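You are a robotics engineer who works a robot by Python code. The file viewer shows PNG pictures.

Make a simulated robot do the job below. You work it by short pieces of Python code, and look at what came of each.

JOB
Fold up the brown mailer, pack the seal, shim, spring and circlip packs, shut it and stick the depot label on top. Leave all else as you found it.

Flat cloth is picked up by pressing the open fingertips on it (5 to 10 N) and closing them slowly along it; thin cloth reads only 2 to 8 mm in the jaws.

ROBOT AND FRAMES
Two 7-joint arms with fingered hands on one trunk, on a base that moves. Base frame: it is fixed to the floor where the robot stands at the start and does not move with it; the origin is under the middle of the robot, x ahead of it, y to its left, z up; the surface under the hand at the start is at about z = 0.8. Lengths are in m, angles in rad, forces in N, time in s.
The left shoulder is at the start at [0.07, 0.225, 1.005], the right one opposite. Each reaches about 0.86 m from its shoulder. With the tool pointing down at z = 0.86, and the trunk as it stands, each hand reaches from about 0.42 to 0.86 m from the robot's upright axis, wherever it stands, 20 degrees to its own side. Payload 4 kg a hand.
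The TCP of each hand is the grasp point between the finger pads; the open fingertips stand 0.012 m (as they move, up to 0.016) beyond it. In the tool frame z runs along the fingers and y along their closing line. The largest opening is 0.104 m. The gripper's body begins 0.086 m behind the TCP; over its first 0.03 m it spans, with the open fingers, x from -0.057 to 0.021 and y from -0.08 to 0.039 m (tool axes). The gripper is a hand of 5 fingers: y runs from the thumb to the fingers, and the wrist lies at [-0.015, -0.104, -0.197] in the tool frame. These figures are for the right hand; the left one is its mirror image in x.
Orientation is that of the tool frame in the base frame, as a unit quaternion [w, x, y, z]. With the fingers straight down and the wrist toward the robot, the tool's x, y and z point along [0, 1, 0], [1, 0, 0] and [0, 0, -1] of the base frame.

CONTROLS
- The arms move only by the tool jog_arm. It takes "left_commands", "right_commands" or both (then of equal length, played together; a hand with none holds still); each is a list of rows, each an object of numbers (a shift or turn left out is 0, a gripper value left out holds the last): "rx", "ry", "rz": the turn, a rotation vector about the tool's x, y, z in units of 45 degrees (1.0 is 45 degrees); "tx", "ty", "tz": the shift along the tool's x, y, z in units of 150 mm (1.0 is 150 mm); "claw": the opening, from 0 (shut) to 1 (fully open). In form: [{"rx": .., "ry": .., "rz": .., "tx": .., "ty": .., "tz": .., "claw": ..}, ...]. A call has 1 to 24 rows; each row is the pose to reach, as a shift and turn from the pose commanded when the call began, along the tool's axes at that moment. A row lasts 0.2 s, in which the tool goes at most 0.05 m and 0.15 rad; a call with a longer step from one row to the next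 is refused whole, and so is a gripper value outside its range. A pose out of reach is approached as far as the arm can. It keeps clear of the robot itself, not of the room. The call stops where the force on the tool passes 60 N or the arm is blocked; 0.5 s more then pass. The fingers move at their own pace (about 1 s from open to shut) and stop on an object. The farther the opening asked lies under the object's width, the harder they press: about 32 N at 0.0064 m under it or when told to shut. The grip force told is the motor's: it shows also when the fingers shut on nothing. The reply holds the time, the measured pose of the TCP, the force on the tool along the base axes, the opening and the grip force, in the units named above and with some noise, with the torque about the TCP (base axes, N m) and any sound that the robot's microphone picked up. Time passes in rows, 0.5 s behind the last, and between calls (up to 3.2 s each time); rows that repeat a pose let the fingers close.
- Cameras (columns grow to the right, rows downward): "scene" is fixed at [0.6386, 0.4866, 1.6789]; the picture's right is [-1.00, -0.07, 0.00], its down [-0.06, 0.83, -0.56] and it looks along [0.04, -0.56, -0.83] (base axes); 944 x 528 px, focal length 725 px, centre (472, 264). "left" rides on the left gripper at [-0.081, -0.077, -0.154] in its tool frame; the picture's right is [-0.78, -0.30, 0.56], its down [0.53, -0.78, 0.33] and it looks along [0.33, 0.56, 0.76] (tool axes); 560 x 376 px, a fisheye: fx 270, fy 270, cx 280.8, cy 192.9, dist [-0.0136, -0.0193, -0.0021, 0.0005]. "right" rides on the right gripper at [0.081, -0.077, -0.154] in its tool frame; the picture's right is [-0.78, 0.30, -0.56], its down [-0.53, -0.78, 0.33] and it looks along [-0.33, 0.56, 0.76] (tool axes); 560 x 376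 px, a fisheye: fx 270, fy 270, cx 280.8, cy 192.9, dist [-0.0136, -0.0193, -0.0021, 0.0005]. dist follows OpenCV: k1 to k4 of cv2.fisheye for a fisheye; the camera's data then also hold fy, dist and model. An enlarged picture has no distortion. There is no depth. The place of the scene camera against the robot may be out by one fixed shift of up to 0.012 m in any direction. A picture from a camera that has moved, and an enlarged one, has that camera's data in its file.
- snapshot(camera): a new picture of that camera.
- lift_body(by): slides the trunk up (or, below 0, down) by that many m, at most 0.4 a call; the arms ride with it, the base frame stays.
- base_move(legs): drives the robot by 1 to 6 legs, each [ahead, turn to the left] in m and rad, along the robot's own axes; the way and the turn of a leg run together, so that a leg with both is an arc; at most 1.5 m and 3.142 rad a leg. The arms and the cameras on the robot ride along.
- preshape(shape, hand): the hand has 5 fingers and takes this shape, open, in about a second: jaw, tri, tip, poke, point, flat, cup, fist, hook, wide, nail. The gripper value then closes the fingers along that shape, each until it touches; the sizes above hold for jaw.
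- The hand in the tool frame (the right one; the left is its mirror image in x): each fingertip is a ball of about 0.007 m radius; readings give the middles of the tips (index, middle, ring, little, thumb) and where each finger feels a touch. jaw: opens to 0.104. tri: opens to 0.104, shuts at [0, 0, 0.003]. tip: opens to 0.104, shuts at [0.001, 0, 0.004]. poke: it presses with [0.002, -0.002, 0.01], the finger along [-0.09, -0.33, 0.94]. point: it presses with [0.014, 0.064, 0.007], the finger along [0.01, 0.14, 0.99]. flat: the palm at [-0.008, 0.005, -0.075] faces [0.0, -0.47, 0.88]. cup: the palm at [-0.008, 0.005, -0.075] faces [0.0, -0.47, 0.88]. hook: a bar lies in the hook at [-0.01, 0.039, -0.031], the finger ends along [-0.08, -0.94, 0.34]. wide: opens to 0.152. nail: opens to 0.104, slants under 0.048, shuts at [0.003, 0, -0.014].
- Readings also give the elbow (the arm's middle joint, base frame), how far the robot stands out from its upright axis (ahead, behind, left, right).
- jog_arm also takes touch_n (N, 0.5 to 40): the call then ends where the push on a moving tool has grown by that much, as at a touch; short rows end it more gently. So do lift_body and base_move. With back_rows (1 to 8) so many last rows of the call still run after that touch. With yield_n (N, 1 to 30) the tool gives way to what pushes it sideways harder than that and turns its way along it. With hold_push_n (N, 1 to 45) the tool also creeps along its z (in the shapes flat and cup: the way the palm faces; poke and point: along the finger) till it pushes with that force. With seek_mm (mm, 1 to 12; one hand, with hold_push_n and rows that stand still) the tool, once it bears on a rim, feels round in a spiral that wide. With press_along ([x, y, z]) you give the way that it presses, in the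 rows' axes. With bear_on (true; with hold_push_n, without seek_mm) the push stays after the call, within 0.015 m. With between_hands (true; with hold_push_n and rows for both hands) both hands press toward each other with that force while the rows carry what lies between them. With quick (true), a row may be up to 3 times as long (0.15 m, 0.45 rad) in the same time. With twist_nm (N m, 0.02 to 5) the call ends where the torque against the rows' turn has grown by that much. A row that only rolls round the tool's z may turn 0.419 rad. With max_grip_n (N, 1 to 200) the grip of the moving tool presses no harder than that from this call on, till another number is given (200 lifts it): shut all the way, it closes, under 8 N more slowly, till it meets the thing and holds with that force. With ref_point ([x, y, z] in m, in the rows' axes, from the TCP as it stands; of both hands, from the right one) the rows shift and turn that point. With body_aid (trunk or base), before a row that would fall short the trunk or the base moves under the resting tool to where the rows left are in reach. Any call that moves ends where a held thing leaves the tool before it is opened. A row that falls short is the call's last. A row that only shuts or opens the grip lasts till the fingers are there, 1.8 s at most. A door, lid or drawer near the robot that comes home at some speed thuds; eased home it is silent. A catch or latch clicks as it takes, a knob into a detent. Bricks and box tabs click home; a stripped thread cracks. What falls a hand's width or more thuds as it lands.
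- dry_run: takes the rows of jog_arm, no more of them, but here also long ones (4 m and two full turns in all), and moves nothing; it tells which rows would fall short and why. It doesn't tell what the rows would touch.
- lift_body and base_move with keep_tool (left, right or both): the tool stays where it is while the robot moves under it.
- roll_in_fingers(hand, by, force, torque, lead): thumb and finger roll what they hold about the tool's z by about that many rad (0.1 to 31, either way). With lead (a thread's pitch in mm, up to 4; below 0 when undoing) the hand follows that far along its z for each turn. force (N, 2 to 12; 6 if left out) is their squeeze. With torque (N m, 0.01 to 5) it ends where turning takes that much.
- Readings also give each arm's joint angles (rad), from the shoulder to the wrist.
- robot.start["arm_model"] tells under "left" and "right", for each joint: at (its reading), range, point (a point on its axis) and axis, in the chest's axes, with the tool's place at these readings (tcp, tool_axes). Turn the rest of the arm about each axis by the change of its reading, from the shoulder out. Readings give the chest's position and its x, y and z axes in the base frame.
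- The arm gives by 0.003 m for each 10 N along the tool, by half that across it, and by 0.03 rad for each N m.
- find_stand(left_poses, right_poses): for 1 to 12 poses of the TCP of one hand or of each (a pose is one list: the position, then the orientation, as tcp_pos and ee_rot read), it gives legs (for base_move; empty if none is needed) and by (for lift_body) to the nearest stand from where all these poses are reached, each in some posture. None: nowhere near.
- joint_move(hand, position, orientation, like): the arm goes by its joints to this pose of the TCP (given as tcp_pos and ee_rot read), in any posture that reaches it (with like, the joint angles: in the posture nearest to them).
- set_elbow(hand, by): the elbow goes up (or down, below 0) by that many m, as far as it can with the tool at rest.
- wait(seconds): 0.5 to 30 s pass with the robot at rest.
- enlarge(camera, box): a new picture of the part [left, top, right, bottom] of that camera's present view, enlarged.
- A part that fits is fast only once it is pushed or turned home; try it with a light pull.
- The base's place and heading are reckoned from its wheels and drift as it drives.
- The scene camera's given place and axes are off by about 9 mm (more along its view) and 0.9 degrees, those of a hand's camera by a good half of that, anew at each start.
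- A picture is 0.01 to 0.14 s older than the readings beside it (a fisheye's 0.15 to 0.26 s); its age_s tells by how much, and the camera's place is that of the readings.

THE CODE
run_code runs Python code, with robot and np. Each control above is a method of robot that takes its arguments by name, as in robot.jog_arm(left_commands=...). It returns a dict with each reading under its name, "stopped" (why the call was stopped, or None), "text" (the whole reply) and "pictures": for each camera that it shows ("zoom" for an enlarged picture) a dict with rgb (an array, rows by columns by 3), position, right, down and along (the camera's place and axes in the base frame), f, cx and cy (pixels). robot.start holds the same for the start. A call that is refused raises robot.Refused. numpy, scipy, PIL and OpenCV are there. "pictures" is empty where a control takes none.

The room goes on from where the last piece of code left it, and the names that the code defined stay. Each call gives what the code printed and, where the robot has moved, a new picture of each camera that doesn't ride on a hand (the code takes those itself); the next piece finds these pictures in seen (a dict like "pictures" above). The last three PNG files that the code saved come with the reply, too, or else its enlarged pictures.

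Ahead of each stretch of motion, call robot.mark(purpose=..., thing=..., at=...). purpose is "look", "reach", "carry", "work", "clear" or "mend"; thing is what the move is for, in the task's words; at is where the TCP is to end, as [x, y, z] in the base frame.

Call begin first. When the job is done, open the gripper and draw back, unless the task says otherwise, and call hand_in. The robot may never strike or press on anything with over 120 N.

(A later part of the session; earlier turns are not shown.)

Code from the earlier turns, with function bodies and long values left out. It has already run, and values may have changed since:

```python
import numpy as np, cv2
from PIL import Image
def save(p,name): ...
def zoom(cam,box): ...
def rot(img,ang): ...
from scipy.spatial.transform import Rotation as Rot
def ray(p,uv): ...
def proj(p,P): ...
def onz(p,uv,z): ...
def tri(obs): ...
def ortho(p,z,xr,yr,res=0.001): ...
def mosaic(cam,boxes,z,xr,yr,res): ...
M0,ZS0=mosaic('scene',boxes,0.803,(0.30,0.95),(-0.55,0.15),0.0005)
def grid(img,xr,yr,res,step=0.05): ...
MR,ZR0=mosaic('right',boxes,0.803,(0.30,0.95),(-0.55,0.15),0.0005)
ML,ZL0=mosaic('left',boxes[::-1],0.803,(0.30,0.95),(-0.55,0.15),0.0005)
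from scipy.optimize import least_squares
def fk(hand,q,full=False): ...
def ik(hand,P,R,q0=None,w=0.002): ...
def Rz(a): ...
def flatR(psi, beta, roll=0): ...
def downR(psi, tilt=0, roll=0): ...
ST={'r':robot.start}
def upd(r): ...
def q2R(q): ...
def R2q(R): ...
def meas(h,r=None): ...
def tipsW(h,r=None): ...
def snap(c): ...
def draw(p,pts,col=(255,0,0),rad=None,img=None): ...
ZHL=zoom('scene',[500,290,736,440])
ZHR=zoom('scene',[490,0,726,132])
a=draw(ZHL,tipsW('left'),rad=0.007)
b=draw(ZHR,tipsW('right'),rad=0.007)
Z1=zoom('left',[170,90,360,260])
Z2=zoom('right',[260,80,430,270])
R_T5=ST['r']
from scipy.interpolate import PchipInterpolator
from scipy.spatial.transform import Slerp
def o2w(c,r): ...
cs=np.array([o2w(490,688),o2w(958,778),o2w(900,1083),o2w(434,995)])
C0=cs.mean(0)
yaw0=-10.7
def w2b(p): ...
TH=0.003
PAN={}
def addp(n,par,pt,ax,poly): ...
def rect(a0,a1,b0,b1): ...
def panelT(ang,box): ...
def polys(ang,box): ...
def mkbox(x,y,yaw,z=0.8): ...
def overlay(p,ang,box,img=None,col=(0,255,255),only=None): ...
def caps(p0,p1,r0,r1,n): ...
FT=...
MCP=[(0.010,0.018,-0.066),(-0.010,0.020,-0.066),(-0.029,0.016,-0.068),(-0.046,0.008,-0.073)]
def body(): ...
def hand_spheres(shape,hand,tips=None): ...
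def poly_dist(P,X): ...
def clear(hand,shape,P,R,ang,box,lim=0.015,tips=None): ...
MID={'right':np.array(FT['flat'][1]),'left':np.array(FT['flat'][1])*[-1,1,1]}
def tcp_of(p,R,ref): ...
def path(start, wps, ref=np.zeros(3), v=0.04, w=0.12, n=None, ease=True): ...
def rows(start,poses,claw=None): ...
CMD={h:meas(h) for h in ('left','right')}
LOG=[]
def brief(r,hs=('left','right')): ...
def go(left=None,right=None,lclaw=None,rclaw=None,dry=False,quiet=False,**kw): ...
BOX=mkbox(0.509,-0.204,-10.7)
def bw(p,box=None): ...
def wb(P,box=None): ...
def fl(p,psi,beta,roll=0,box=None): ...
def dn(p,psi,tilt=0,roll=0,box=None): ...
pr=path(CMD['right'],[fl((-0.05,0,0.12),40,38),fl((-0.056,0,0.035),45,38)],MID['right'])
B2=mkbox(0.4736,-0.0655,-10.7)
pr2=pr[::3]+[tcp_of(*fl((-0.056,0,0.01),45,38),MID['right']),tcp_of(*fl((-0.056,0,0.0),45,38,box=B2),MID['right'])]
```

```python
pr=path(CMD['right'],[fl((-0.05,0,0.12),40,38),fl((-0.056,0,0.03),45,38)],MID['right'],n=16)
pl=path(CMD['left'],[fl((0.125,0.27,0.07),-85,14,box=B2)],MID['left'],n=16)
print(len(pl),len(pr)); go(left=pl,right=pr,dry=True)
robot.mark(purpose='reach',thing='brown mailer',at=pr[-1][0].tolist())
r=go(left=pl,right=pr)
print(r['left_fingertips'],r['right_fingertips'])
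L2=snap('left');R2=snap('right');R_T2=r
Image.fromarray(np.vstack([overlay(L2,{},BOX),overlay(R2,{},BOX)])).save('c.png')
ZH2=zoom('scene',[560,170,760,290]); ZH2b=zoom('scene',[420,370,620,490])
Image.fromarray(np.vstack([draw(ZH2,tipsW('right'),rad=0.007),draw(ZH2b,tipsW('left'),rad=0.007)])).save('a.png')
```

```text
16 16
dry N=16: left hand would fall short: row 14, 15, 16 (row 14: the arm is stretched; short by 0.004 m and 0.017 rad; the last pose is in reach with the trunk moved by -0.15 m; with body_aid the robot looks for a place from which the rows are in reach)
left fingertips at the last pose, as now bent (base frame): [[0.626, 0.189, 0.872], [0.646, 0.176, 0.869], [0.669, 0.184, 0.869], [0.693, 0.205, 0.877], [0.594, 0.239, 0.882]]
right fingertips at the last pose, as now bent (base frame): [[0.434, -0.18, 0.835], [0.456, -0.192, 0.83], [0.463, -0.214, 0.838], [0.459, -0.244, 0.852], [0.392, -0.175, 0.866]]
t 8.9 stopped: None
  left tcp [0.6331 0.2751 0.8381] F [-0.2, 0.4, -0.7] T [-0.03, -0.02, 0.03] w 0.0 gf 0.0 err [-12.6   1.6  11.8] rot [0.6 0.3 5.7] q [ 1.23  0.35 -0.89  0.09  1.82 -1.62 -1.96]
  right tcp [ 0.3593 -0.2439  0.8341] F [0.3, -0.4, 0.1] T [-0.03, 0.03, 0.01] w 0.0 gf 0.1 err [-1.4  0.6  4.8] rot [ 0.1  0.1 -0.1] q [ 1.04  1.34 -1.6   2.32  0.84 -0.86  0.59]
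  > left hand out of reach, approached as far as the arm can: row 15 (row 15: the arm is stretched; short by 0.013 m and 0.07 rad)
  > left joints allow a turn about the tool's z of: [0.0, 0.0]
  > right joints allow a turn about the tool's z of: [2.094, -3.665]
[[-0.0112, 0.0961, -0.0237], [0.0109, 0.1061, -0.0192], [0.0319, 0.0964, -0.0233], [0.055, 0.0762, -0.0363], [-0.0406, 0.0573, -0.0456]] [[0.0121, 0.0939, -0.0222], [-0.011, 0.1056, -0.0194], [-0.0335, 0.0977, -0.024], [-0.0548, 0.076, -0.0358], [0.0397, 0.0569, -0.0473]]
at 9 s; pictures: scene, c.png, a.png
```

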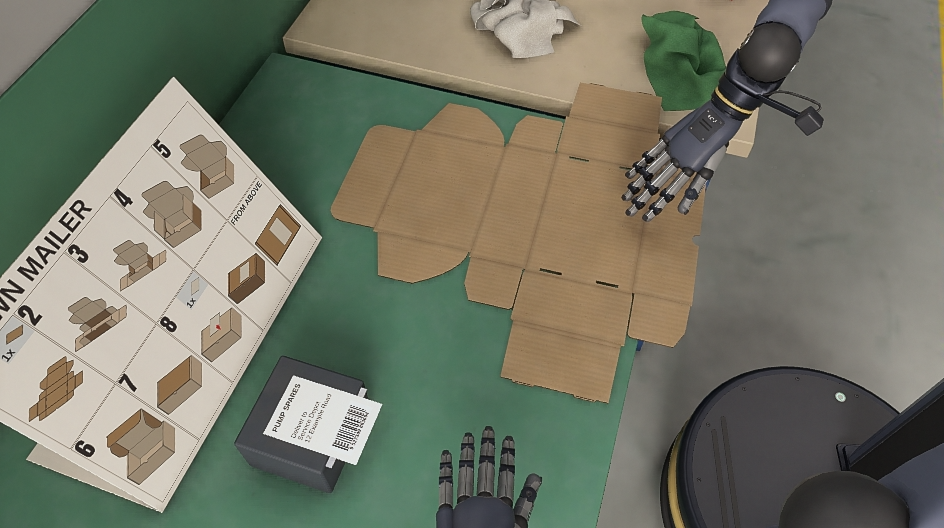

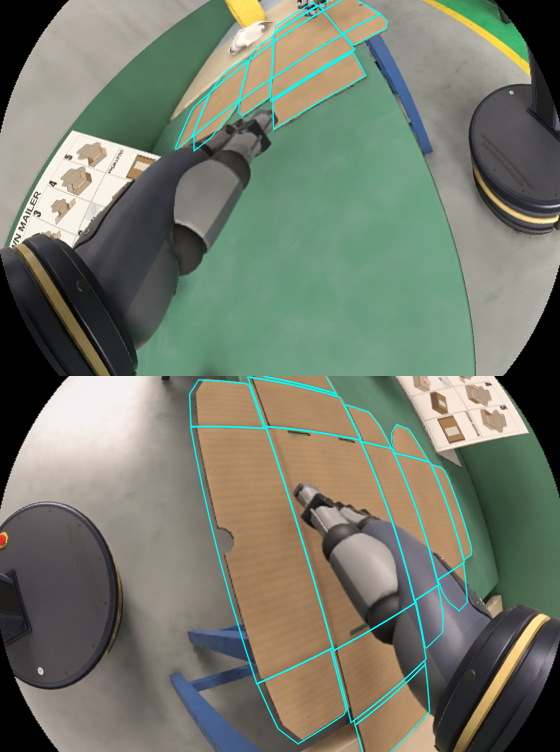

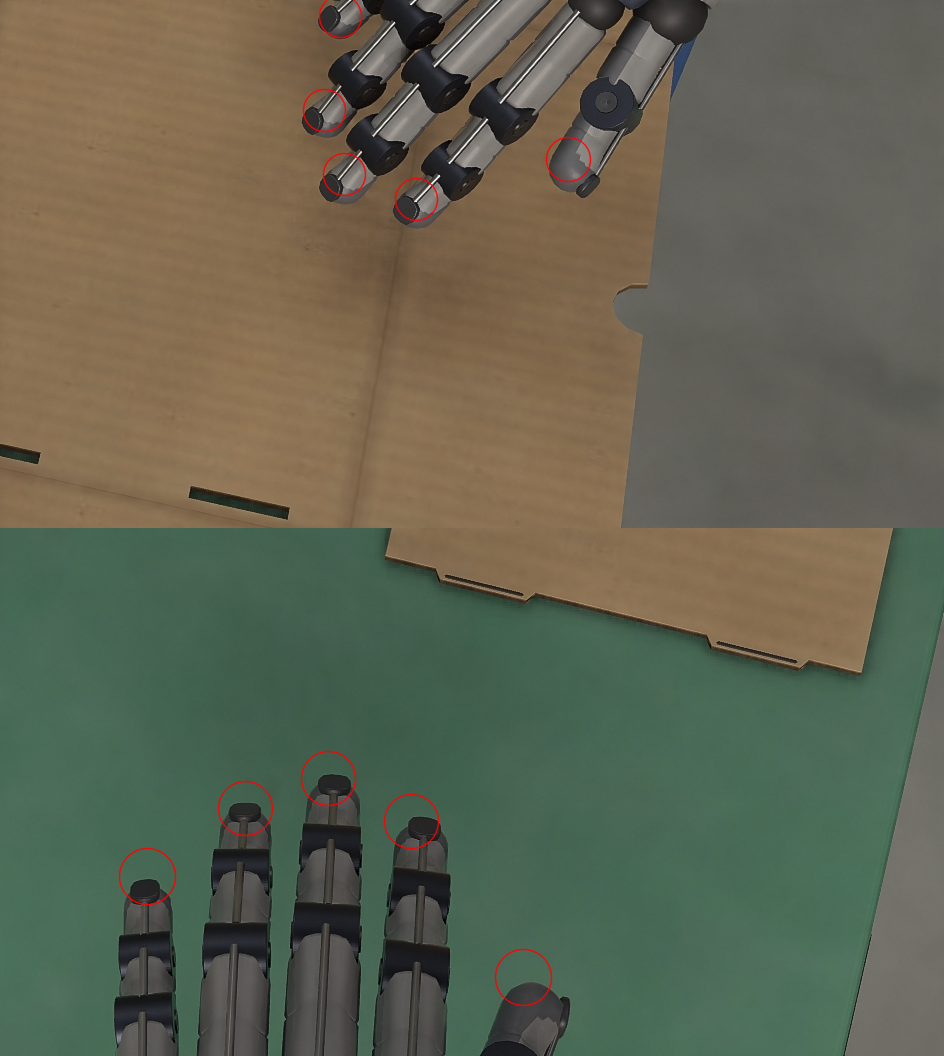

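```python
print(ST['r']['chest position'])
XR=(0.30,0.95);YR=(-0.55,0.15)
MR2,ZR2s=mosaic('right',[[170,0,400,200],[170,170,400,376],[170,0,290,120],[270,0,390,120],[360,30,480,150],[170,250,290,370],[260,230,380,350]],0.803,XR,YR,0.0005)
ML2,ZL2s=mosaic('left',[[170,0,400,170],[250,40,370,160],[170,40,280,160]],0.803,XR,YR,0.0005)
MS2,ZS2s=mosaic('scene',[[x,y,x+236,y+132] for x in (310,510) for y in (70,180,290)],0.803,XR,YR,0.0005)
Image.fromarray(MR2).save('a.png');Image.fromarray(ML2).save('b.png')
Z1=zoom('left',[220,90,300,170]); Z2=zoom('right',[280,90,360,170])
Image.fromarray(np.hstack([draw(Z1,tipsW('left'),rad=0.007),draw(Z2,tipsW('right'),rad=0.007)])).save('c.png')
```

```text
[-0.0, 0.0008, 1.1953]
at 9 s; pictures: a.png, b.png, c.png
```

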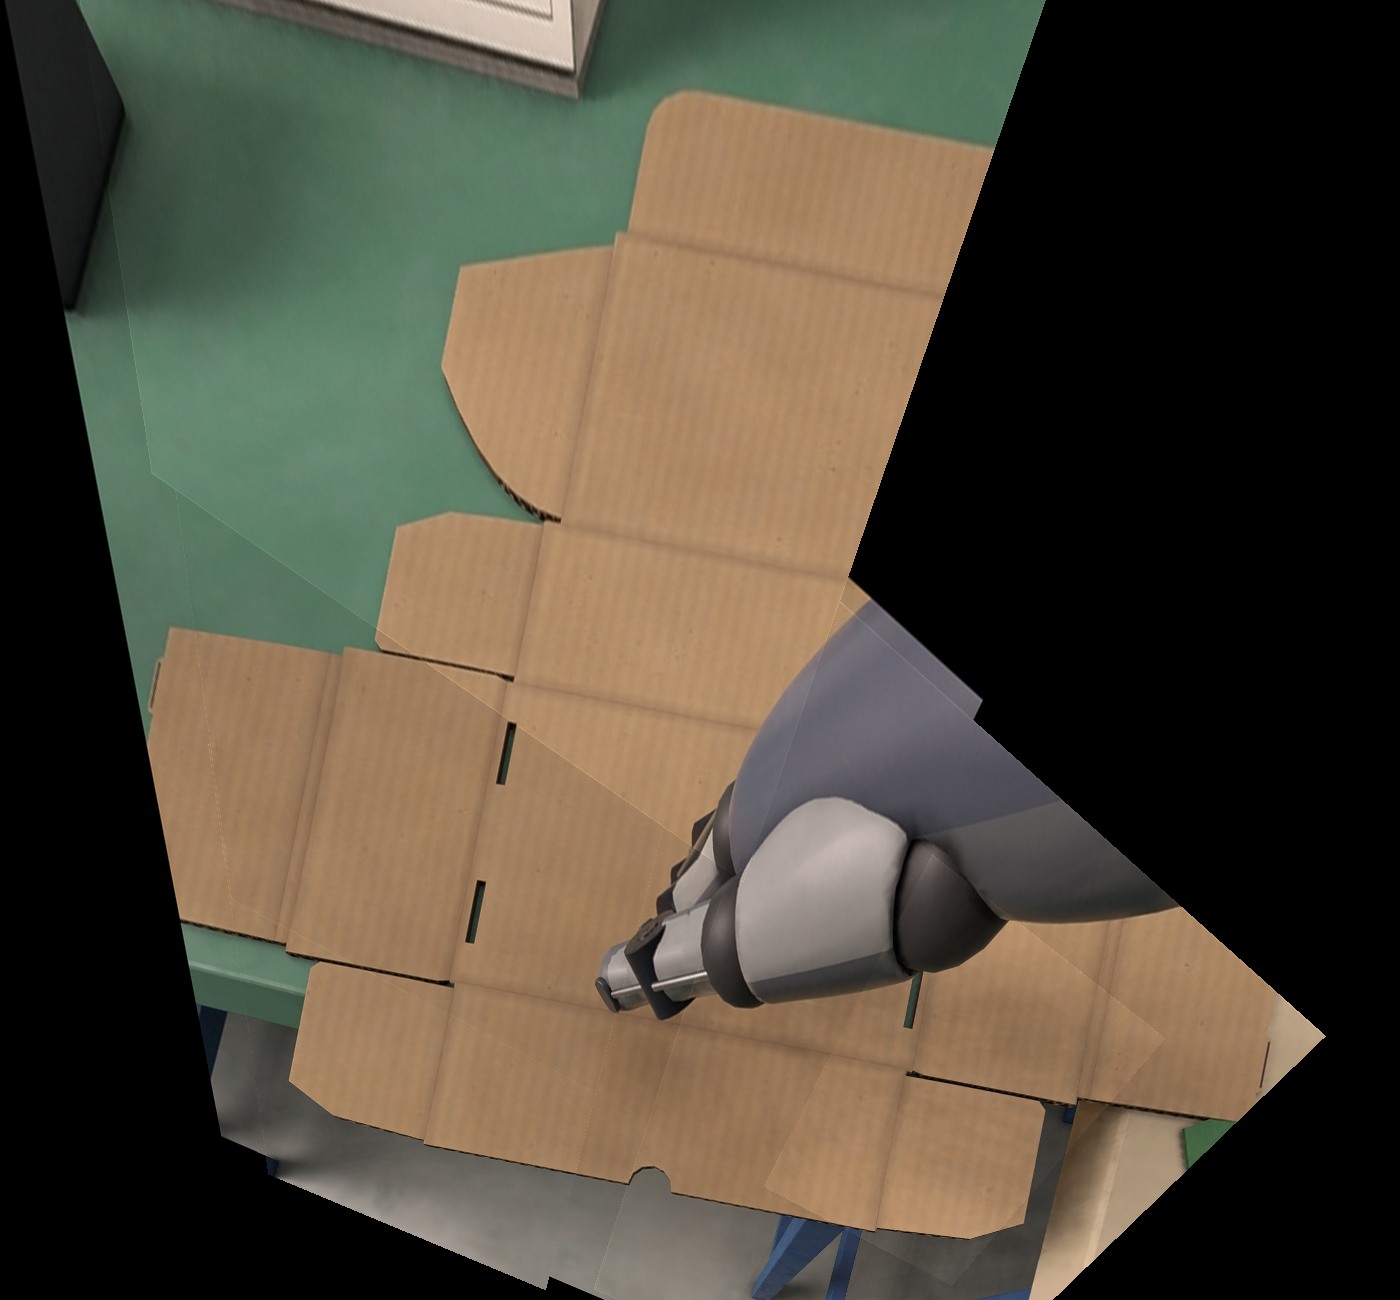

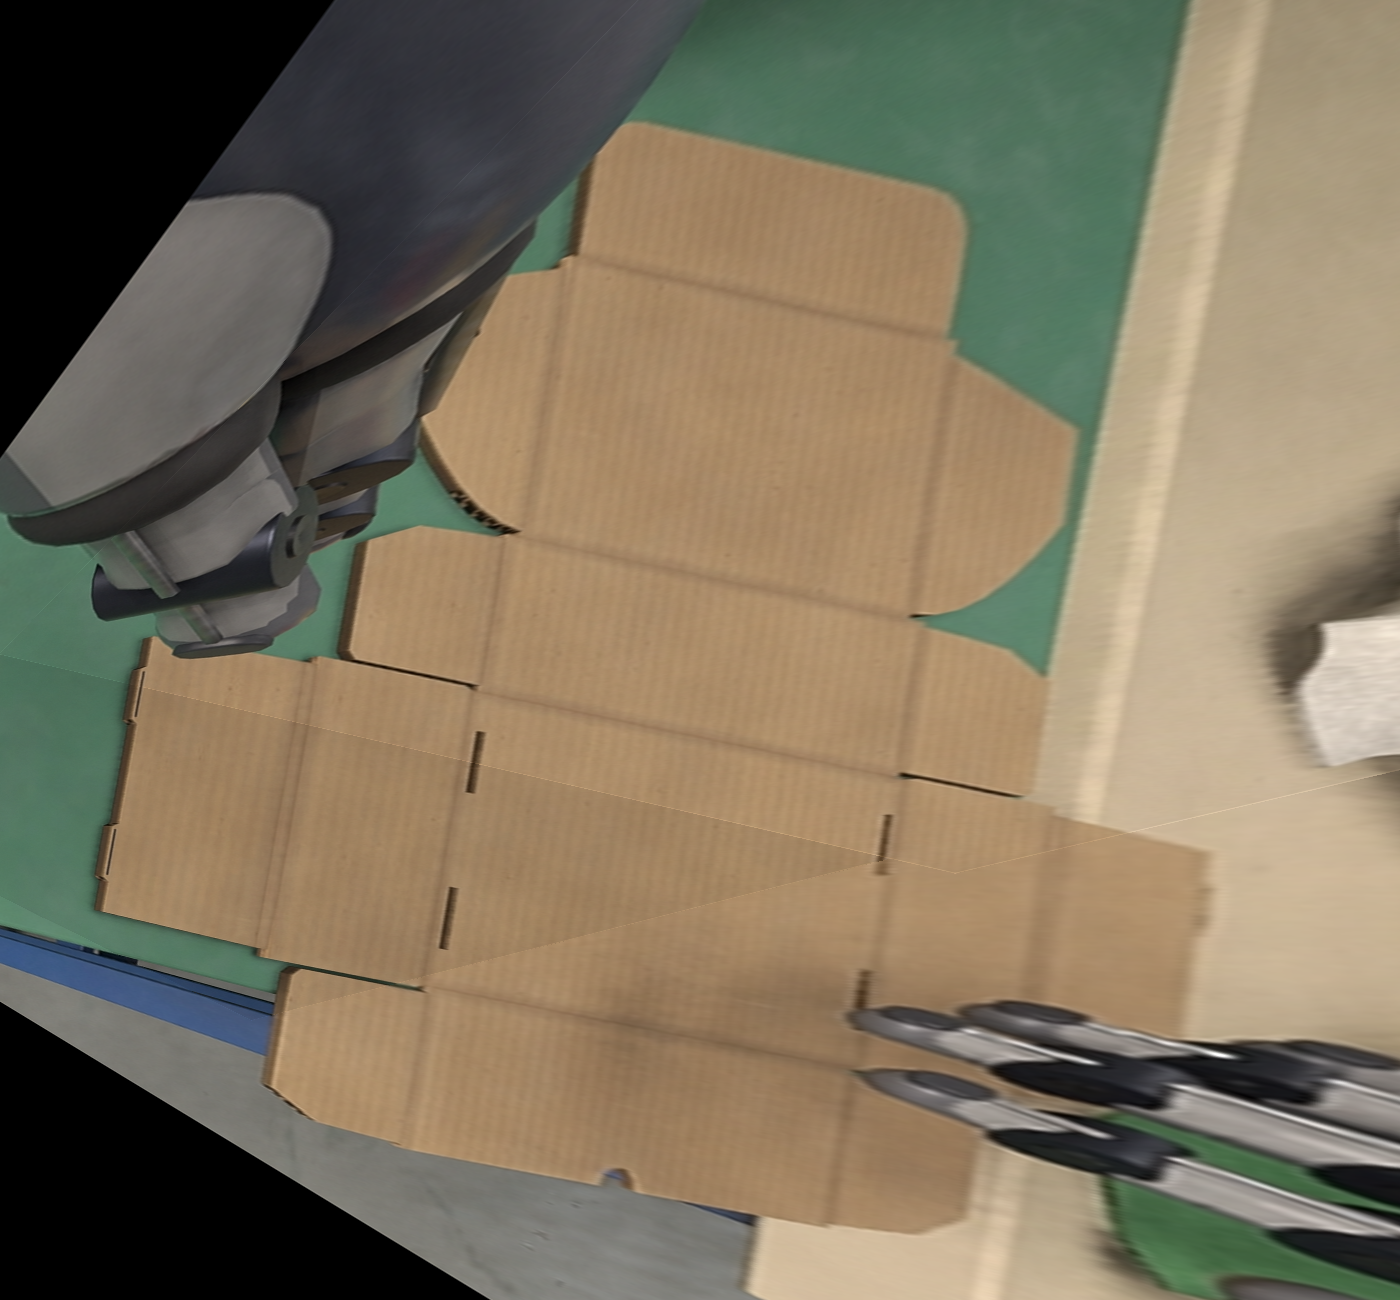

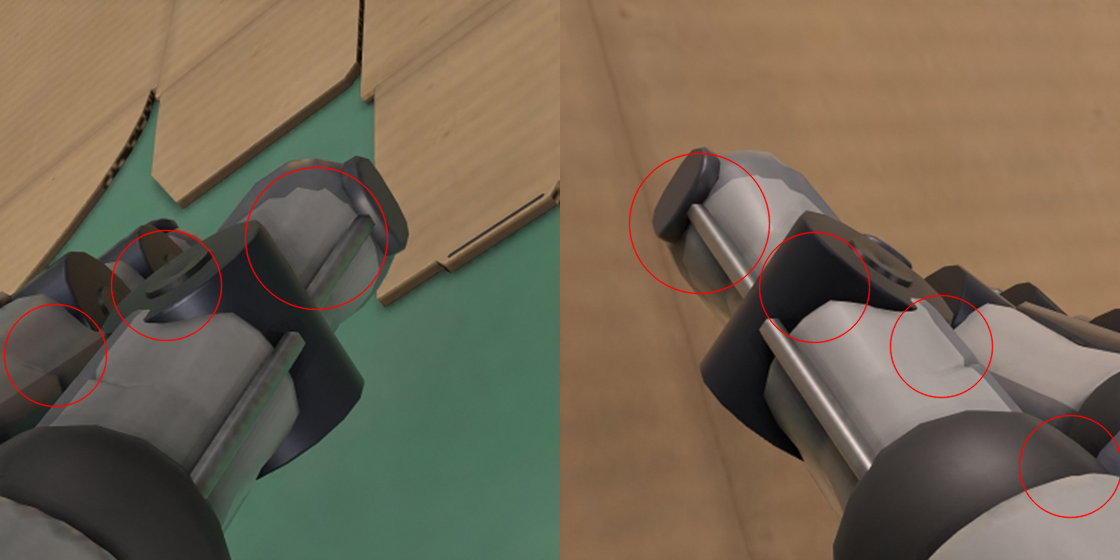

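```python
CAL={'scene':np.zeros(6),'left':np.zeros(6),'right':np.zeros(6)}
def corr(p,cam,d=None):
    d=CAL[cam] if d is None else d
    A=np.stack([p['right'],p['down'],p['along']],1).astype(float)
    U,_,Vt=np.linalg.svd(A); A=U@Vt
    B=A@Rot.from_rotvec(d[3:]).as_matrix()
    return {**p,'position':np.array(p['position'])+A@d[:3],'right':B[:,0],'down':B[:,1],'along':B[:,2]}
picks=[('scene',ZS0[0],dict(sl1=(496,732),sl2=(485,795),sl3=(465,893),sl4=(454,956),sr1=(938,816),sr4=(896,1040),iwL=(150,636),dL1=(442,268),lidL1=(598,231),lidR1=(1023,312),dR1=(1156,406),fwL=(406,1158),iwR=(1291,855),swL=(324,655),fwR=(864,1245),feR1=(958,1253)),0.0008),
('right',ZR0[0],dict(sl1=(522,720),sl2=(510,781),sl3=(490,879),sl4=(478,940),sr4=(917,1029),iwL=(178,621),dL1=(473,257),lidL1=(629,223),lidR1=(1053,307),dR1=(1184,403),fwL=(429,1139),iwR=(1313,848),swL=(353,641),iwL2=(123,898)),0.0008),
('left',ZL0[0],dict(sl1=(514,737),sl2=(502,799),sl3=(484,897),sl4=(472,958),iwL=(169,642),dL1=(459,280),lidL1=(614,244),lidR1=(1041,322),dR1=(1175,414),fwL=(426,1160),swL=(342,661),iwL2=(116,918)),0.0008),
('right',ZR2s[0],dict(sl1=(512,723),sl2=(501,784),sl3=(481,881),sl4=(470,942),sr4=(908,1027),iwL=(171,628),dL1=(461,267),lidL1=(618,233),fwL=(425,1144),swL=(345,647),fwR=(876,1229),feR1=(970,1238)),0.0008),
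('left',ZL2s[0],dict(sl1=(481,732),sl2=(470,793),sl3=(454,888),sl4=(444,949),sr1=(888,815),lidL1=(572,257),lidR1=(955,341),dR1=(1079,430),iwR=(1213,852),iwL=(152,638),iwL2=(104,911),swL=(318,657)),0.0008)]
names=sorted({k for _,_,d,_ in picks for k in d})
def camdir(p,P):
    A=np.stack([p['right'],p['down'],p['along']],1); v=(P-np.array(p['position']))@A; return v/np.linalg.norm(v)
obs=[(i,k,camdir(corr(p,c,np.zeros(6)),np.r_[o2w(*uv),0.803])) for i,(c,p,d,_) in enumerate(picks) for k,uv in d.items()]
def pixdir(p,uv): v=np.array([(uv[0]-p['cx'])/p['f'],(uv[1]-p['cy'])/p['f'],1]); return v/np.linalg.norm(v)
TIPOBS=[]
tr=tipsW('right',R_T5)
for j,uv in ((0,(163,291)),(1,(120,242)),(4,(299,294))): TIPOBS.append(('scene',ZHR,tr[j],pixdir(ZHR,uv),0.001))
tr=tipsW('right',R_T2)
for j,uv in ((0,(415,206)),(1,(340,183)),(2,(324,116)),(4,(571,170))): TIPOBS.append(('scene',ZH2,tr[j],pixdir(ZH2,uv),0.001))
tl=tipsW('left',R_T2)
for j,uv in ((0,(422,321)),(1,(333,277)),(2,(245,305)),(3,(148,382)),(4,(531,484))): TIPOBS.append(('scene',ZH2b,tl[j],pixdir(ZH2b,uv),0.0015))
TIPOBS.append(('left',Z1,tl[4],pixdir(Z1,(316,236)),0.001)); TIPOBS.append(('right',Z2,tr[4],pixdir(Z2,(180,226)),0.001))
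def res(x,show=False):
    D={'scene':x[0:6],'left':x[6:12],'right':x[12:18]}; z=x[18]; pv=x[19:49].reshape(5,6); pts=x[49:].reshape(-1,2); out=[]
    cams=[corr(p,c,D[c]+pv[i]) for i,(c,p,_,_) in enumerate(picks)]
    for i,k,dv in obs:
        P=np.r_[pts[names.index(k)],z]; out+=list((camdir(cams[i],P)-dv)*np.linalg.norm(P-cams[i]['position'])/0.0005)
    for c,p,P,dv,s in TIPOBS:
        cc=corr(p,c,D[c]); e=(camdir(cc,P)-dv)*np.linalg.norm(P-cc['position']); out+=list(e/s)
        if show: print(c,(e*1000).round(1))
    out+=list(D['scene']/[.006,.006,.009,.009,.009,.009])
    for c in ('left','right'): out+=list(D[c]/[.003,.003,.004,.005,.005,.005])
    sg=np.array([[1e-4]*3+[1e-4]*3,[5e-4]*3+[1e-3]*3,[5e-4]*3+[1e-3]*3,[7e-4]*3+[2e-3]*3,[2e-3]*3+[8e-3]*3]); out+=list((pv/sg).ravel())
    return np.array(out)
p0=[]
for k in names:
    for c,p,d,_ in picks:
        if k in d: p0+=list(o2w(*d[k])); break
s=least_squares(res,np.r_[np.zeros(18),0.803,np.zeros(30),p0],x_scale=0.001); x=s.x
print('rms',np.sqrt(np.mean(res(x,True)**2)),'z',x[18]); print(x[:18].reshape(3,6)); print(x[19:49].reshape(5,6))
cov=np.linalg.inv(s.jac.T@s.jac); print('sd z',np.sqrt(cov[18,18]),'sd pt',np.sqrt(np.diag(cov))[49:51])
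PT=dict(zip(names,x[49:].reshape(-1,2)))
mod=dict(sl1=(.057,.1123),sl2=(.025,.1123),sl3=(-.025,.1123),sl4=(-.057,.1123),sr1=(.057,-.1123),sr4=(-.057,-.1123),iwL=(.071,.2905),iwR=(.071,-.2905),iwL2=(-.071,.2905),dL1=(.279,.182),dR1=(.279,-.182),lidL1=(.3126,.108),lidR1=(.3126,-.108),fwL=(-.1605,.116),fwR=(-.1605,-.116))
f=lambda v:np.concatenate([v[:2]+v[3]*Rz(v[2])[:2,:2]@np.array(m)-PT[k] for k,m in mod.items()])
sb=least_squares(f,[.51,-.2,-10.7,1]); print(sb.x,np.abs(sb.fun).max())
```

```text
scene [-0.8  0.2  0.1]
scene [0.3 0.5 0.1]
scene [ 0.4  0.2 -0. ]
scene [ 0.8  1.1 -0.1]
scene [ 1.6  0.4 -0.3]
scene [-0.1  1.1  0.1]
scene [ 0.  -0.8 -0.1]
scene [-1.8  0.2  0. ]
scene [-0.7  0.4 -0.1]
scene [ 0.2  1.2 -0.3]
scene [-0.4 -0.5  0.1]
scene [-0.1 -0.7  0.2]
left [0.5 0.1 0. ]
right [ 1.6 -0.3 -0.2]
rms 0.48512176936203816 z 0.8021139655971874
[[-0.0028  0.0023  0.0143  0.0076  0.0046  0.0061]
 [ 0.0003  0.0013  0.0013  0.0082 -0.006   0.0038]
 [-0.0058  0.0013 -0.0052 -0.0011 -0.0016 -0.0009]]
[[-0.     -0.      0.      0.     -0.     -0.    ]
 [-0.0003  0.0001 -0.0002 -0.0001 -0.0007 -0.0012]
 [-0.0002 -0.      0.0001  0.0003 -0.0003  0.0001]
 [-0.0005 -0.      0.0004  0.0001  0.0014  0.0043]
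 [ 0.0008  0.001  -0.0012  0.003  -0.0015 -0.0004]]
sd z 0.0009504070799917479 sd pt [0.0008 0.0009]
[  0.5061  -0.2036 -11.2372   0.9957] 0.0012459459143410179
at 9 s; pictures: none, as the robot has not moved
```

```python
CAL={'scene':x[0:6].copy(),'left':x[6:12].copy(),'right':x[12:18].copy()}
def snap(c): return corr(robot.snapshot(camera=c)['pictures'][c],c)
def zoom(c,box): return corr(robot.enlarge(camera=c,box=[int(round(v)) for v in box])['pictures']['zoom'],c)
for p in PAN.values(): p['pt'][:2]*=0.996; p['poly'][:,:2]*=0.996
ZT=0.7993
BOX=mkbox(0.5061,-0.2036,-11.24,ZT)
XR=(0.28,1.08);YR=(-0.55,0.3)
M,_=mosaic('scene',[[x_,y_,x_+314,y_+176] for x_ in (200,480) for y_ in (30,190,352)],ZT,XR,YR,0.00067)
Image.fromarray(grid(M,XR,YR,0.00067)).save('a.png')
```

```text
at 9 s; pictures: a.png
```

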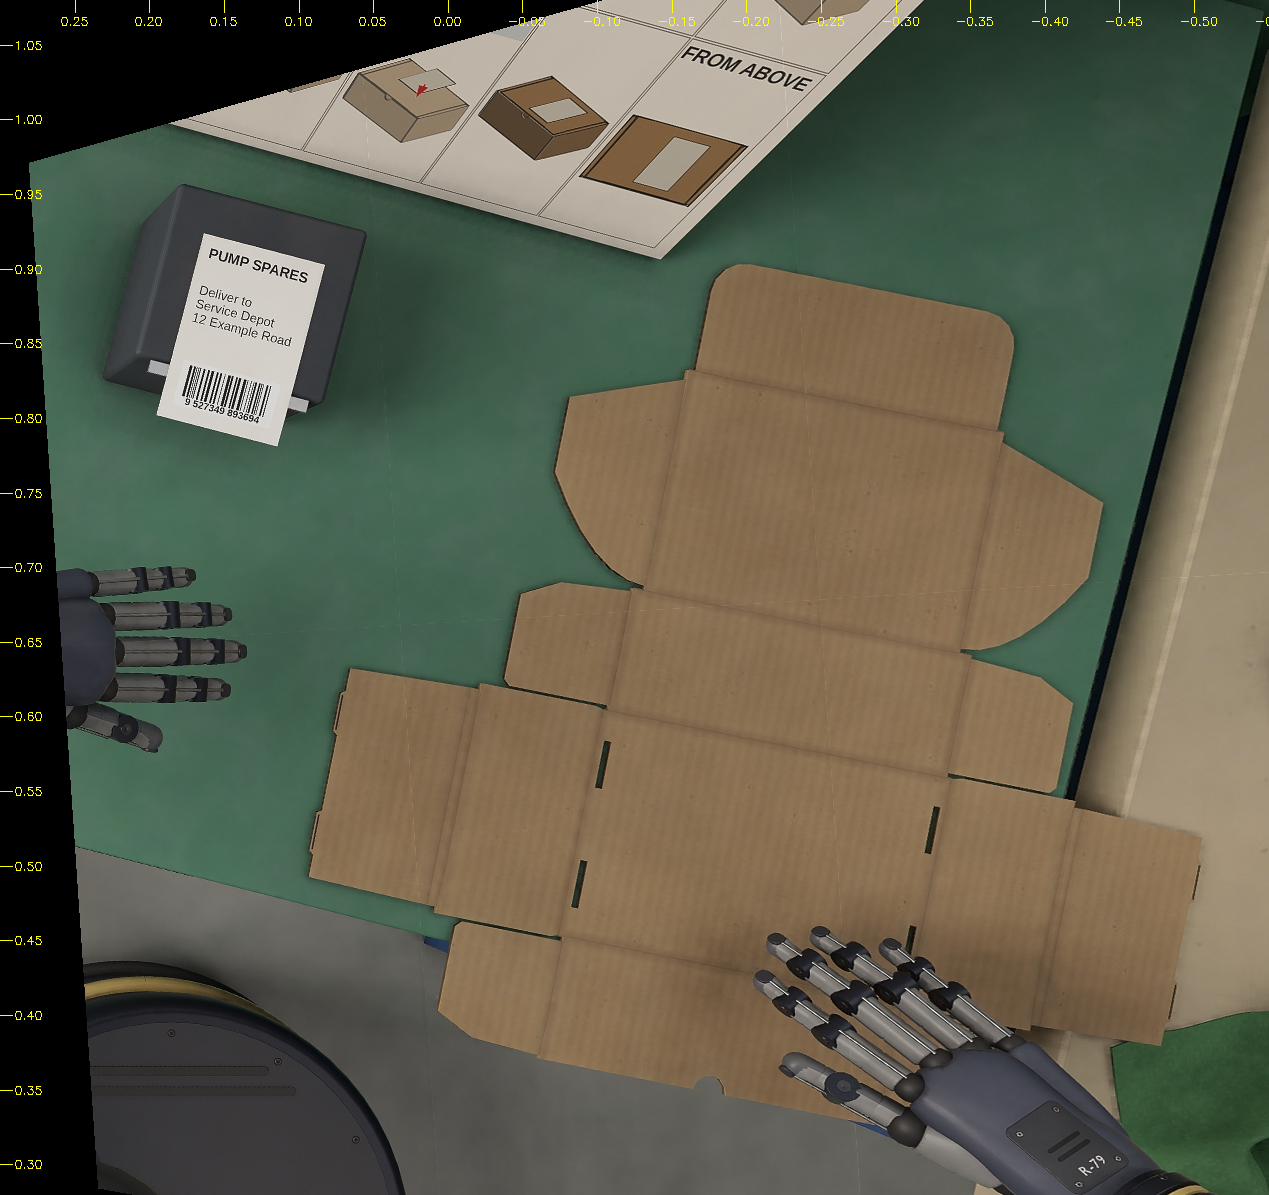

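```python
print(pr[14][0],meas('right')[0])
TC=np.array([0.3596,-0.367,ZT]); RT=Rz(-14.05)
def wt(P): return (np.array(P)-TC)@RT
def tw(p): return TC+RT@np.array(p)
def sync(h=None):
    for k in ([h] if h else ['left','right']): CMD[k]=meas(k)
sync()
def ok(left=None,right=None):
    job={h:p for h,p in (('left',left),('right',right)) if p is not None}; N=max(len(p) for p in job.values())
    idx=np.unique(np.round(np.linspace(0,N-1,min(N,24))).astype(int))
    r=robot.dry_run(**{h+'_commands':rows(CMD[h],[job[h][min(i,len(job[h])-1)] for i in idx]) for h in job})
    good='every row is in reach' in r['text']
    if not good: print('DRY:',r['text'].split('\n')[0])
    return good
def tip(h): return CMD[h][0]+CMD[h][1]@MID[h]
def down_in_tool(h): return (CMD[h][1].T@np.array([0,0,-1.])).tolist()
print(wb(tipsW('right')))
pr=path(CMD['right'],[fl((-0.056,0,0.017),45,38),fl((-0.056,0,0.002),45,38)],MID['right'],n=6,ease=False)
robot.mark(purpose='reach',thing='brown mailer',at=pr[-1][0].tolist())
if ok(right=pr): r=go(right=pr,touch_n=4)
print(wb(tipsW('right'))); print([k for k in r])
```

```text
[ 0.3605 -0.2442  0.8341] [ 0.3593 -0.2439  0.8341]
[[-0.0771  0.0089  0.0405]
 [-0.0529  0.0006  0.0356]
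 [-0.0418 -0.0202  0.0414]
 [-0.0402 -0.0489  0.0567]
 [-0.1192  0.0054  0.0717]]
t 11.0 stopped: stopped in row 6 (right hand): the force on the tool changed by as much as was asked; the commanded pose now lies on the row's line, as far along as the tool got
  right tcp [ 0.3597 -0.2409  0.8068] F [0.5, 0.2, 1.1] T [0.06, -0.09, 0.04] w 0.0 gf 0.0 err [0. 0. 0.] rot [0. 0. 0.] q [ 0.97  1.31 -1.61  2.27  0.72 -0.81  0.64]
  > right_touch: [-, [-0.0099, 0.1079, -0.0148], -, -, -]
  > right joints allow a turn about the tool's z of: [2.094, -3.84]
  > stopped in row 6 (right hand): the force on the tool changed by as much as was asked; the commanded pose now lies on the row's line, as far along as the tool got
[[-0.077   0.0116  0.0141]
 [-0.0518  0.0043  0.0109]
 [-0.0418 -0.0177  0.0152]
 [-0.0404 -0.0465  0.0304]
 [-0.1194  0.0081  0.0449]]
['stopped', 'text', 't', 'left_tcp_pos', 'left_ee_rot', 'left_force', 'left_torque', 'left_grip_width', 'left_grasp_force', 'left_shape', 'left_fingertips', 'left_joint angles', 'left_elbow', 'right_tcp_pos', 'right_ee_rot', 'right_force', 'right_torque', 'right_grip_width', 'right_grasp_force', 'right_shape', 'right_fingertips', 'right_touch', 'right_joint angles', 'right_elbow', "right joints allow a turn about the tool's z of", 'trunk travel left (down, up)', 'robot x, y, heading', 'stands out', 'chest position', 'chest axes', 'stopped in row 6 (right hand)', 'pictures']
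at 11 s; pictures: scene
```

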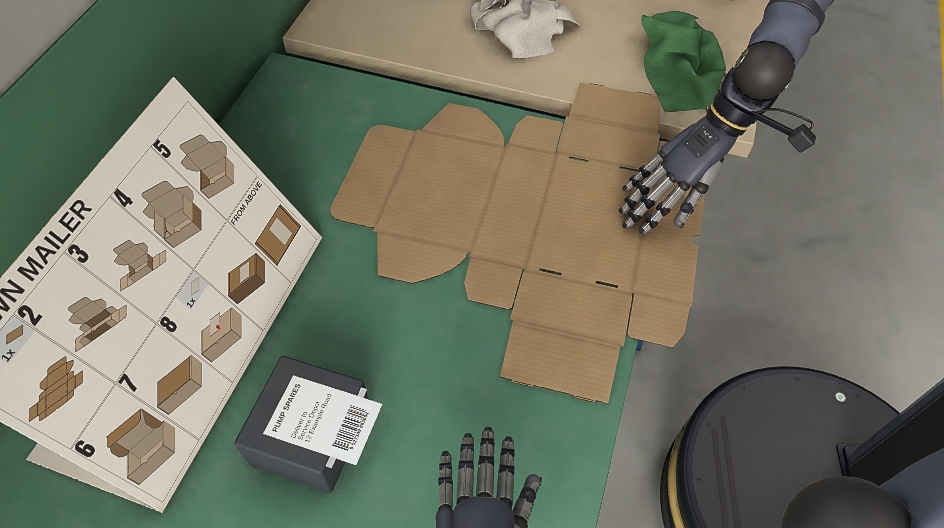

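```python
P0,R0_=CMD['right']; t0=tip('right')
pr=[(P0,R0_)]*3+path(CMD['right'],[(t0+RT@[0,0.05,0],R0_),(t0+RT@[-0.022,0.11,0],R0_)],MID['right'],v=0.016)
print(len(pr))
robot.mark(purpose='carry',thing='brown mailer',at=pr[-1][0].tolist())
if ok(right=pr): r=go(right=pr,hold_push_n=13,press_along=down_in_tool('right'))
print(wb(tipsW('right')), r['right_fingertips'])
```

```text
13
t 14.1 stopped: None
  right tcp [ 0.3681 -0.1307  0.799 ] F [-0.2, -4.5, 13.6] T [0.75, -1.29, -0.47] w 0.0 gf 0.0 err [0. 0. 0.] rot [0. 0. 0.] q [ 0.89  0.94 -1.56  2.27  0.49 -1.09  0.93]
  > right_touch: [-, [-0.009, 0.1076, -0.0159], -, -, -]
  > right joints allow a turn about the tool's z of: [1.047, -3.84]
[[-0.0856  0.1205  0.0108]
 [-0.0642  0.1141  0.0076]
 [-0.0543  0.0896  0.0118]
 [-0.0542  0.0605  0.0264]
 [-0.1323  0.1167  0.0392]] [[0.0104, 0.0965, -0.0233], [-0.009, 0.1079, -0.0213], [-0.0335, 0.0977, -0.024], [-0.0548, 0.076, -0.0358], [0.0397, 0.0569, -0.0473]]
at 14 s; pictures: scene
```

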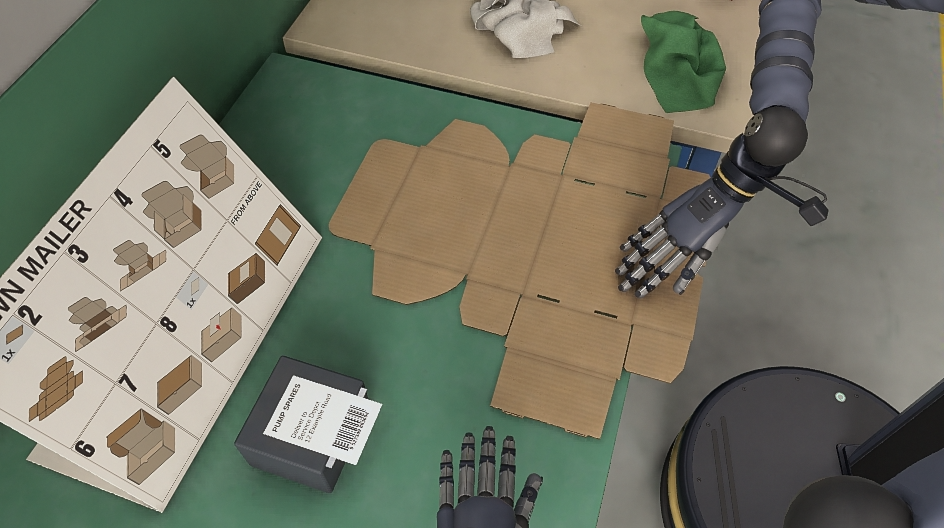

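```python
def fit(obs,ang,box,free,pose=True,tilt=False,prior=None,verbose=True):
    # obs: (pic, panel, (a,b[,zoff]), (u,v)); free: list of hinge names
    def unpack(v):
        b=dict(box); i=0
        if pose:
            b['C']=np.array([v[0],v[1],box['C'][2]]); b['yaw']=v[2]; b['R']=Rz(v[2]); i=3
            if tilt: b['C']=b['C']+[0,0,v[3]]; b['R']=b['R']@Rot.from_euler('YX',v[4:6],degrees=True).as_matrix(); i=6
        a=dict(ang); a.update(zip(free,v[i:])); return a,b
    v0=([box['C'][0],box['C'][1],box['yaw']]+([0,0,0] if tilt else []) if pose else [])+[ang.get(n,0) for n in free]
    v0=np.array(v0,float)
    def f(v):
        a,b=unpack(v); T=panelT(a,b); out=[]
        for p,n,ab,uv in obs:
            X=T[n][0]@np.array([ab[0]*0.996,ab[1]*0.996,ab[2] if len(ab)>2 else TH])+T[n][1]; o,d=ray(p,uv); out+=list(np.cross(X-o,d)*1000)
        k=len(v0)-len(free)
        return np.r_[out,(v[k:]-v0[k:])*0.01,(v[:k]-v0[:k])*0.001]
    s=least_squares(f,v0); a,b=unpack(s.x)
    if verbose: print('fit',s.x.round(4),free,'res mm',np.linalg.norm(s.fun[:3*len(obs)].reshape(-1,3),axis=1).round(1),'table',wt(b['C']))
    return a,b
ZA=zoom('scene',[460,160,740,330]); save(ZA,'a.png')
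ZB=zoom('scene',[440,270,720,440]); save(ZB,'b.png')
```

```text
at 14 s; pictures: a.png, b.png
```

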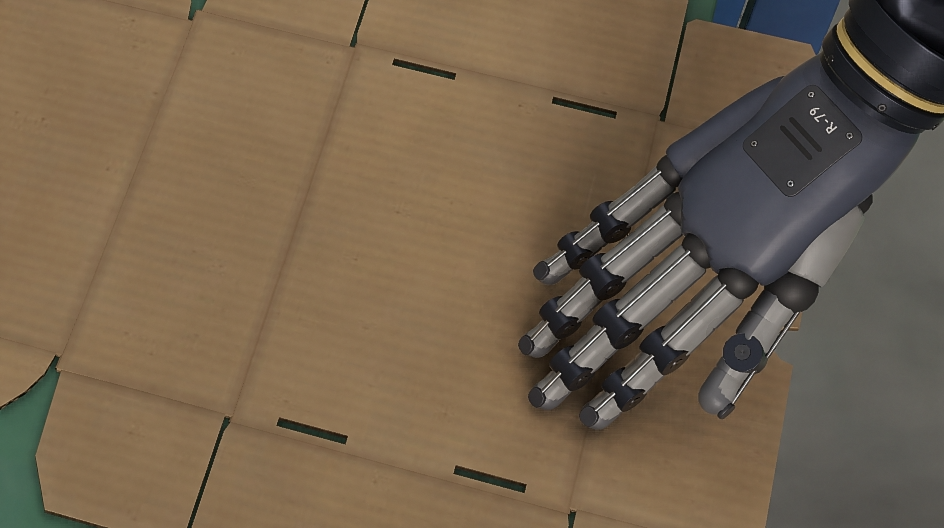

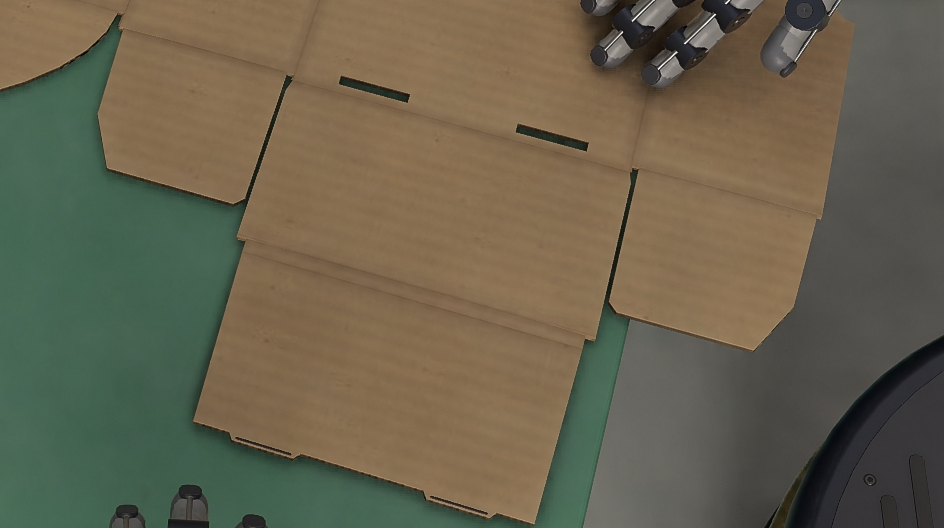

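```python
ang,BOX=fit([(ZA,'base',(.057,-.1123),(393,62)),(ZA,'base',(-.057,-.1123),(616,115)),(ZA,'base',(.057,.1123),(278,422)),(ZA,'base',(-.057,.1123),(525,488)),(ZB,'inL',(.071,.2905),(194,420)),(ZB,'inL',(-.071,.2905),(534,522))],{},BOX,[])
print(wb(tipsW('right'))); print(LOG[-1]['text'])
```

```text
fit [  0.504   -0.155  -14.0639] [] res mm [0.3 0.2 0.7 0.4 0.3 0.4] table [0.0886 0.2407 0.    ]
[[-0.0776  0.0695  0.0108]
 [-0.0559  0.0642  0.0076]
 [-0.0448  0.0402  0.0118]
 [-0.0433  0.0111  0.0264]
 [-0.1241  0.0634  0.0392]]
t: 14.1
left_tcp_pos: [0.6325, 0.2752, 0.8404]
left_ee_rot: [0.117, 0.993, 0.001, -0.003]
left_force: [0.0, 0.9, 0.1]
left_torque: [-0.03, 0.0, 0.03]
left_grip_width: 0.0
left_grasp_force: 0.1
left_shape: flat
left_fingertips: [[-0.0112, 0.0961, -0.0237], [0.0109, 0.1061, -0.0192], [0.0319, 0.0964, -0.0233], [0.055, 0.0762, -0.0363], [-0.0406, 0.0573, -0.0456]]
left_joint angles: [1.215, 0.36, -0.901, 0.119, 1.833, -1.609, -1.946]
left_elbow: [0.3689, 0.3286, 1.0978]
right_tcp_pos: [0.3681, -0.1307, 0.799]
right_ee_rot: [-0.025, 0.48, 0.875, -0.057]
right_force: [-0.2, -4.5, 13.6]
right_torque: [0.75, -1.29, -0.47]
right_grip_width: 0.0
right_grasp_force: 0.0
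right_shape: flat
right_fingertips: [[0.0104, 0.0965, -0.0233], [-0.009, 0.1079, -0.0213], [-0.0335, 0.0977, -0.024], [-0.0548, 0.076, -0.0358], [0.0397, 0.0569, -0.0473]]
right_touch: [-, [-0.009, 0.1076, -0.0159], -, -, -]
right_joint angles: [0.892, 0.942, -1.555, 2.269, 0.494, -1.094, 0.934]
right_elbow: [0.2341, -0.48, 1.0623]
right joints allow a turn about the tool's z of: [1.047, -3.84]
trunk travel left (down, up): [-0.691, 0.249]
robot x, y, heading: [-0.0016, 0.0001, 0.002]
stands out: [0.697, 0.27, 0.481, 0.545]
chest position: [-0.001, -0.0005, 1.1955]
chest axes: [[1.0, -0.0001, 0.0013], [0.0001, 1.0, 0.0006], [-0.0013, -0.0006, 1.0]]
at 14 s; pictures: none, as the robot has not moved
```

```python
def est_cmd(h,r=None):
    r=r or ST['r']; P,R=meas(h,r); F=np.array(r[h+'_force']); T=np.array(r[h+'_torque'])
    return P-R@(np.array([.00015,.00015,.0003])*(R.T@F)), Rot.from_rotvec(-0.03*T).as_matrix()@R
Pe,Re=est_cmd('right'); print(Pe,pr[-1][0],np.degrees(Rot.from_matrix(Re@R0_.T).as_rotvec()),np.degrees(Rot.from_matrix(meas('right')[1]@R0_.T).as_rotvec()))
CMD['right']=(np.r_[pr[-1][0][:2],Pe[2]],R0_); print('cmd tip',wb(tip('right')))
Rn=fl((0,0,0),62,38,-5)[1]
for ro in (-5,5):
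    P,R=tcp_of(*fl((0,0,0.0),62,38,ro),MID['right']); print(ro,wb(P+np.array(FT['flat'])@R.T)[:,2])
B3=dict(BOX); B3['C']=BOX['C']+RT@[-0.0616,0.055,0]
pr=path(CMD['right'],[fl((-0.055,0.068,0.013),48,38,0),fl((-0.051,0.104,0.015),62,38,-4),fl((-0.053,0.107,0.001),62,38,-4)],MID['right'],v=0.02)
pr2=path(pr[-1],[fl((-0.056,0.112,0.001),62,38,-4,box=B3)],MID['right'],v=0.012)
print(len(pr),len(pr2),ok(right=pr+pr2))
```

```text
[ 0.3679 -0.1302  0.795 ] [ 0.3651 -0.1288  0.8068] [-0.629  -0.0783 -0.5082] [ 0.6695 -2.2854 -1.329 ]
cmd tip [-0.0625  0.0631 -0.0025]
-5 [0.0041 0.     0.0068 0.0238 0.0322]
5 [0.0072 0.     0.0037 0.0177 0.0392]
6 10 True
at 14 s; pictures: scene
```

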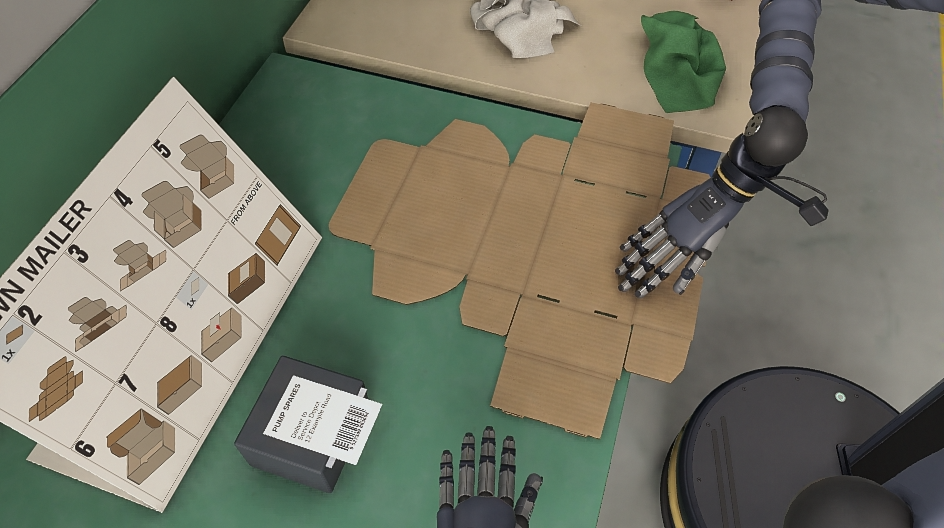

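```python
B3=dict(BOX); B3['C']=BOX['C']+RT@[-0.0616,0.047,0]
pr=path(CMD['right'],[fl((-0.060,0.064,0.012),48,38,0),fl((-0.052,0.102,0.015),62,38,-4),fl((-0.053,0.107,0.001),62,38,-4)],MID['right'],v=0.018,w=0.1)
robot.mark(purpose='mend',thing='brown mailer',at=pr[-1][0].tolist())
r=go(right=pr); print(wb(tipsW('right')))
pr2=path(CMD['right'],[fl((-0.058,0.110,0.001),62,38,-4,box=B3)],MID['right'],v=0.011)
robot.mark(purpose='carry',thing='brown mailer',at=pr2[-1][0].tolist())
if 6<r['right_force'][2]<16: r=go(right=pr2); print(wb(tipsW('right'),B3))
ZA=zoom('scene',[440,180,780,480]); Image.fromarray(overlay(ZA,{},B3)).save('a.png')
```

```text
t 16.0 stopped: None
  right tcp [ 0.4046 -0.1138  0.8017] F [-1.0, -1.9, 6.4] T [0.57, -0.54, -0.04] w 0.0 gf 0.0 err [ 1.5 -0.7  2.6] rot [ 1.  -1.1 -0.3] q [ 1.01  0.86 -1.58  2.13  0.72 -1.    0.54]
  > right_touch: [-, [-0.0108, 0.1085, -0.0185], -, -, -]
  > right joints allow a turn about the tool's z of: [2.269, -3.491]
[[-0.0742  0.11    0.0125]
 [-0.0488  0.1101  0.0089]
 [-0.033   0.0915  0.0136]
 [-0.0233  0.0649  0.0297]
 [-0.1164  0.0911  0.0383]]
t 18.6 stopped: None
  right tcp [ 0.3514 -0.0489  0.7986] F [1.1, 0.8, 3.8] T [0.26, -0.18, -0.01] w 0.0 gf 0.1 err [ 0.7 -0.4 -0.5] rot [ 0.3 -0.3 -0.5] q [ 0.96  0.67 -1.61  2.2   0.57 -1.2   0.75]
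  > right_touch: [-, [-0.0063, 0.1025, -0.0079], -, -, -]
  > right joints allow a turn about the tool's z of: [1.047, -3.84]
[[-0.0795  0.1131  0.0077]
 [-0.0645  0.1074 -0.0043]
 [-0.0384  0.0945  0.0085]
 [-0.0286  0.068   0.0249]
 [-0.1215  0.0947  0.0342]]
at 19 s; pictures: scene, a.png
```

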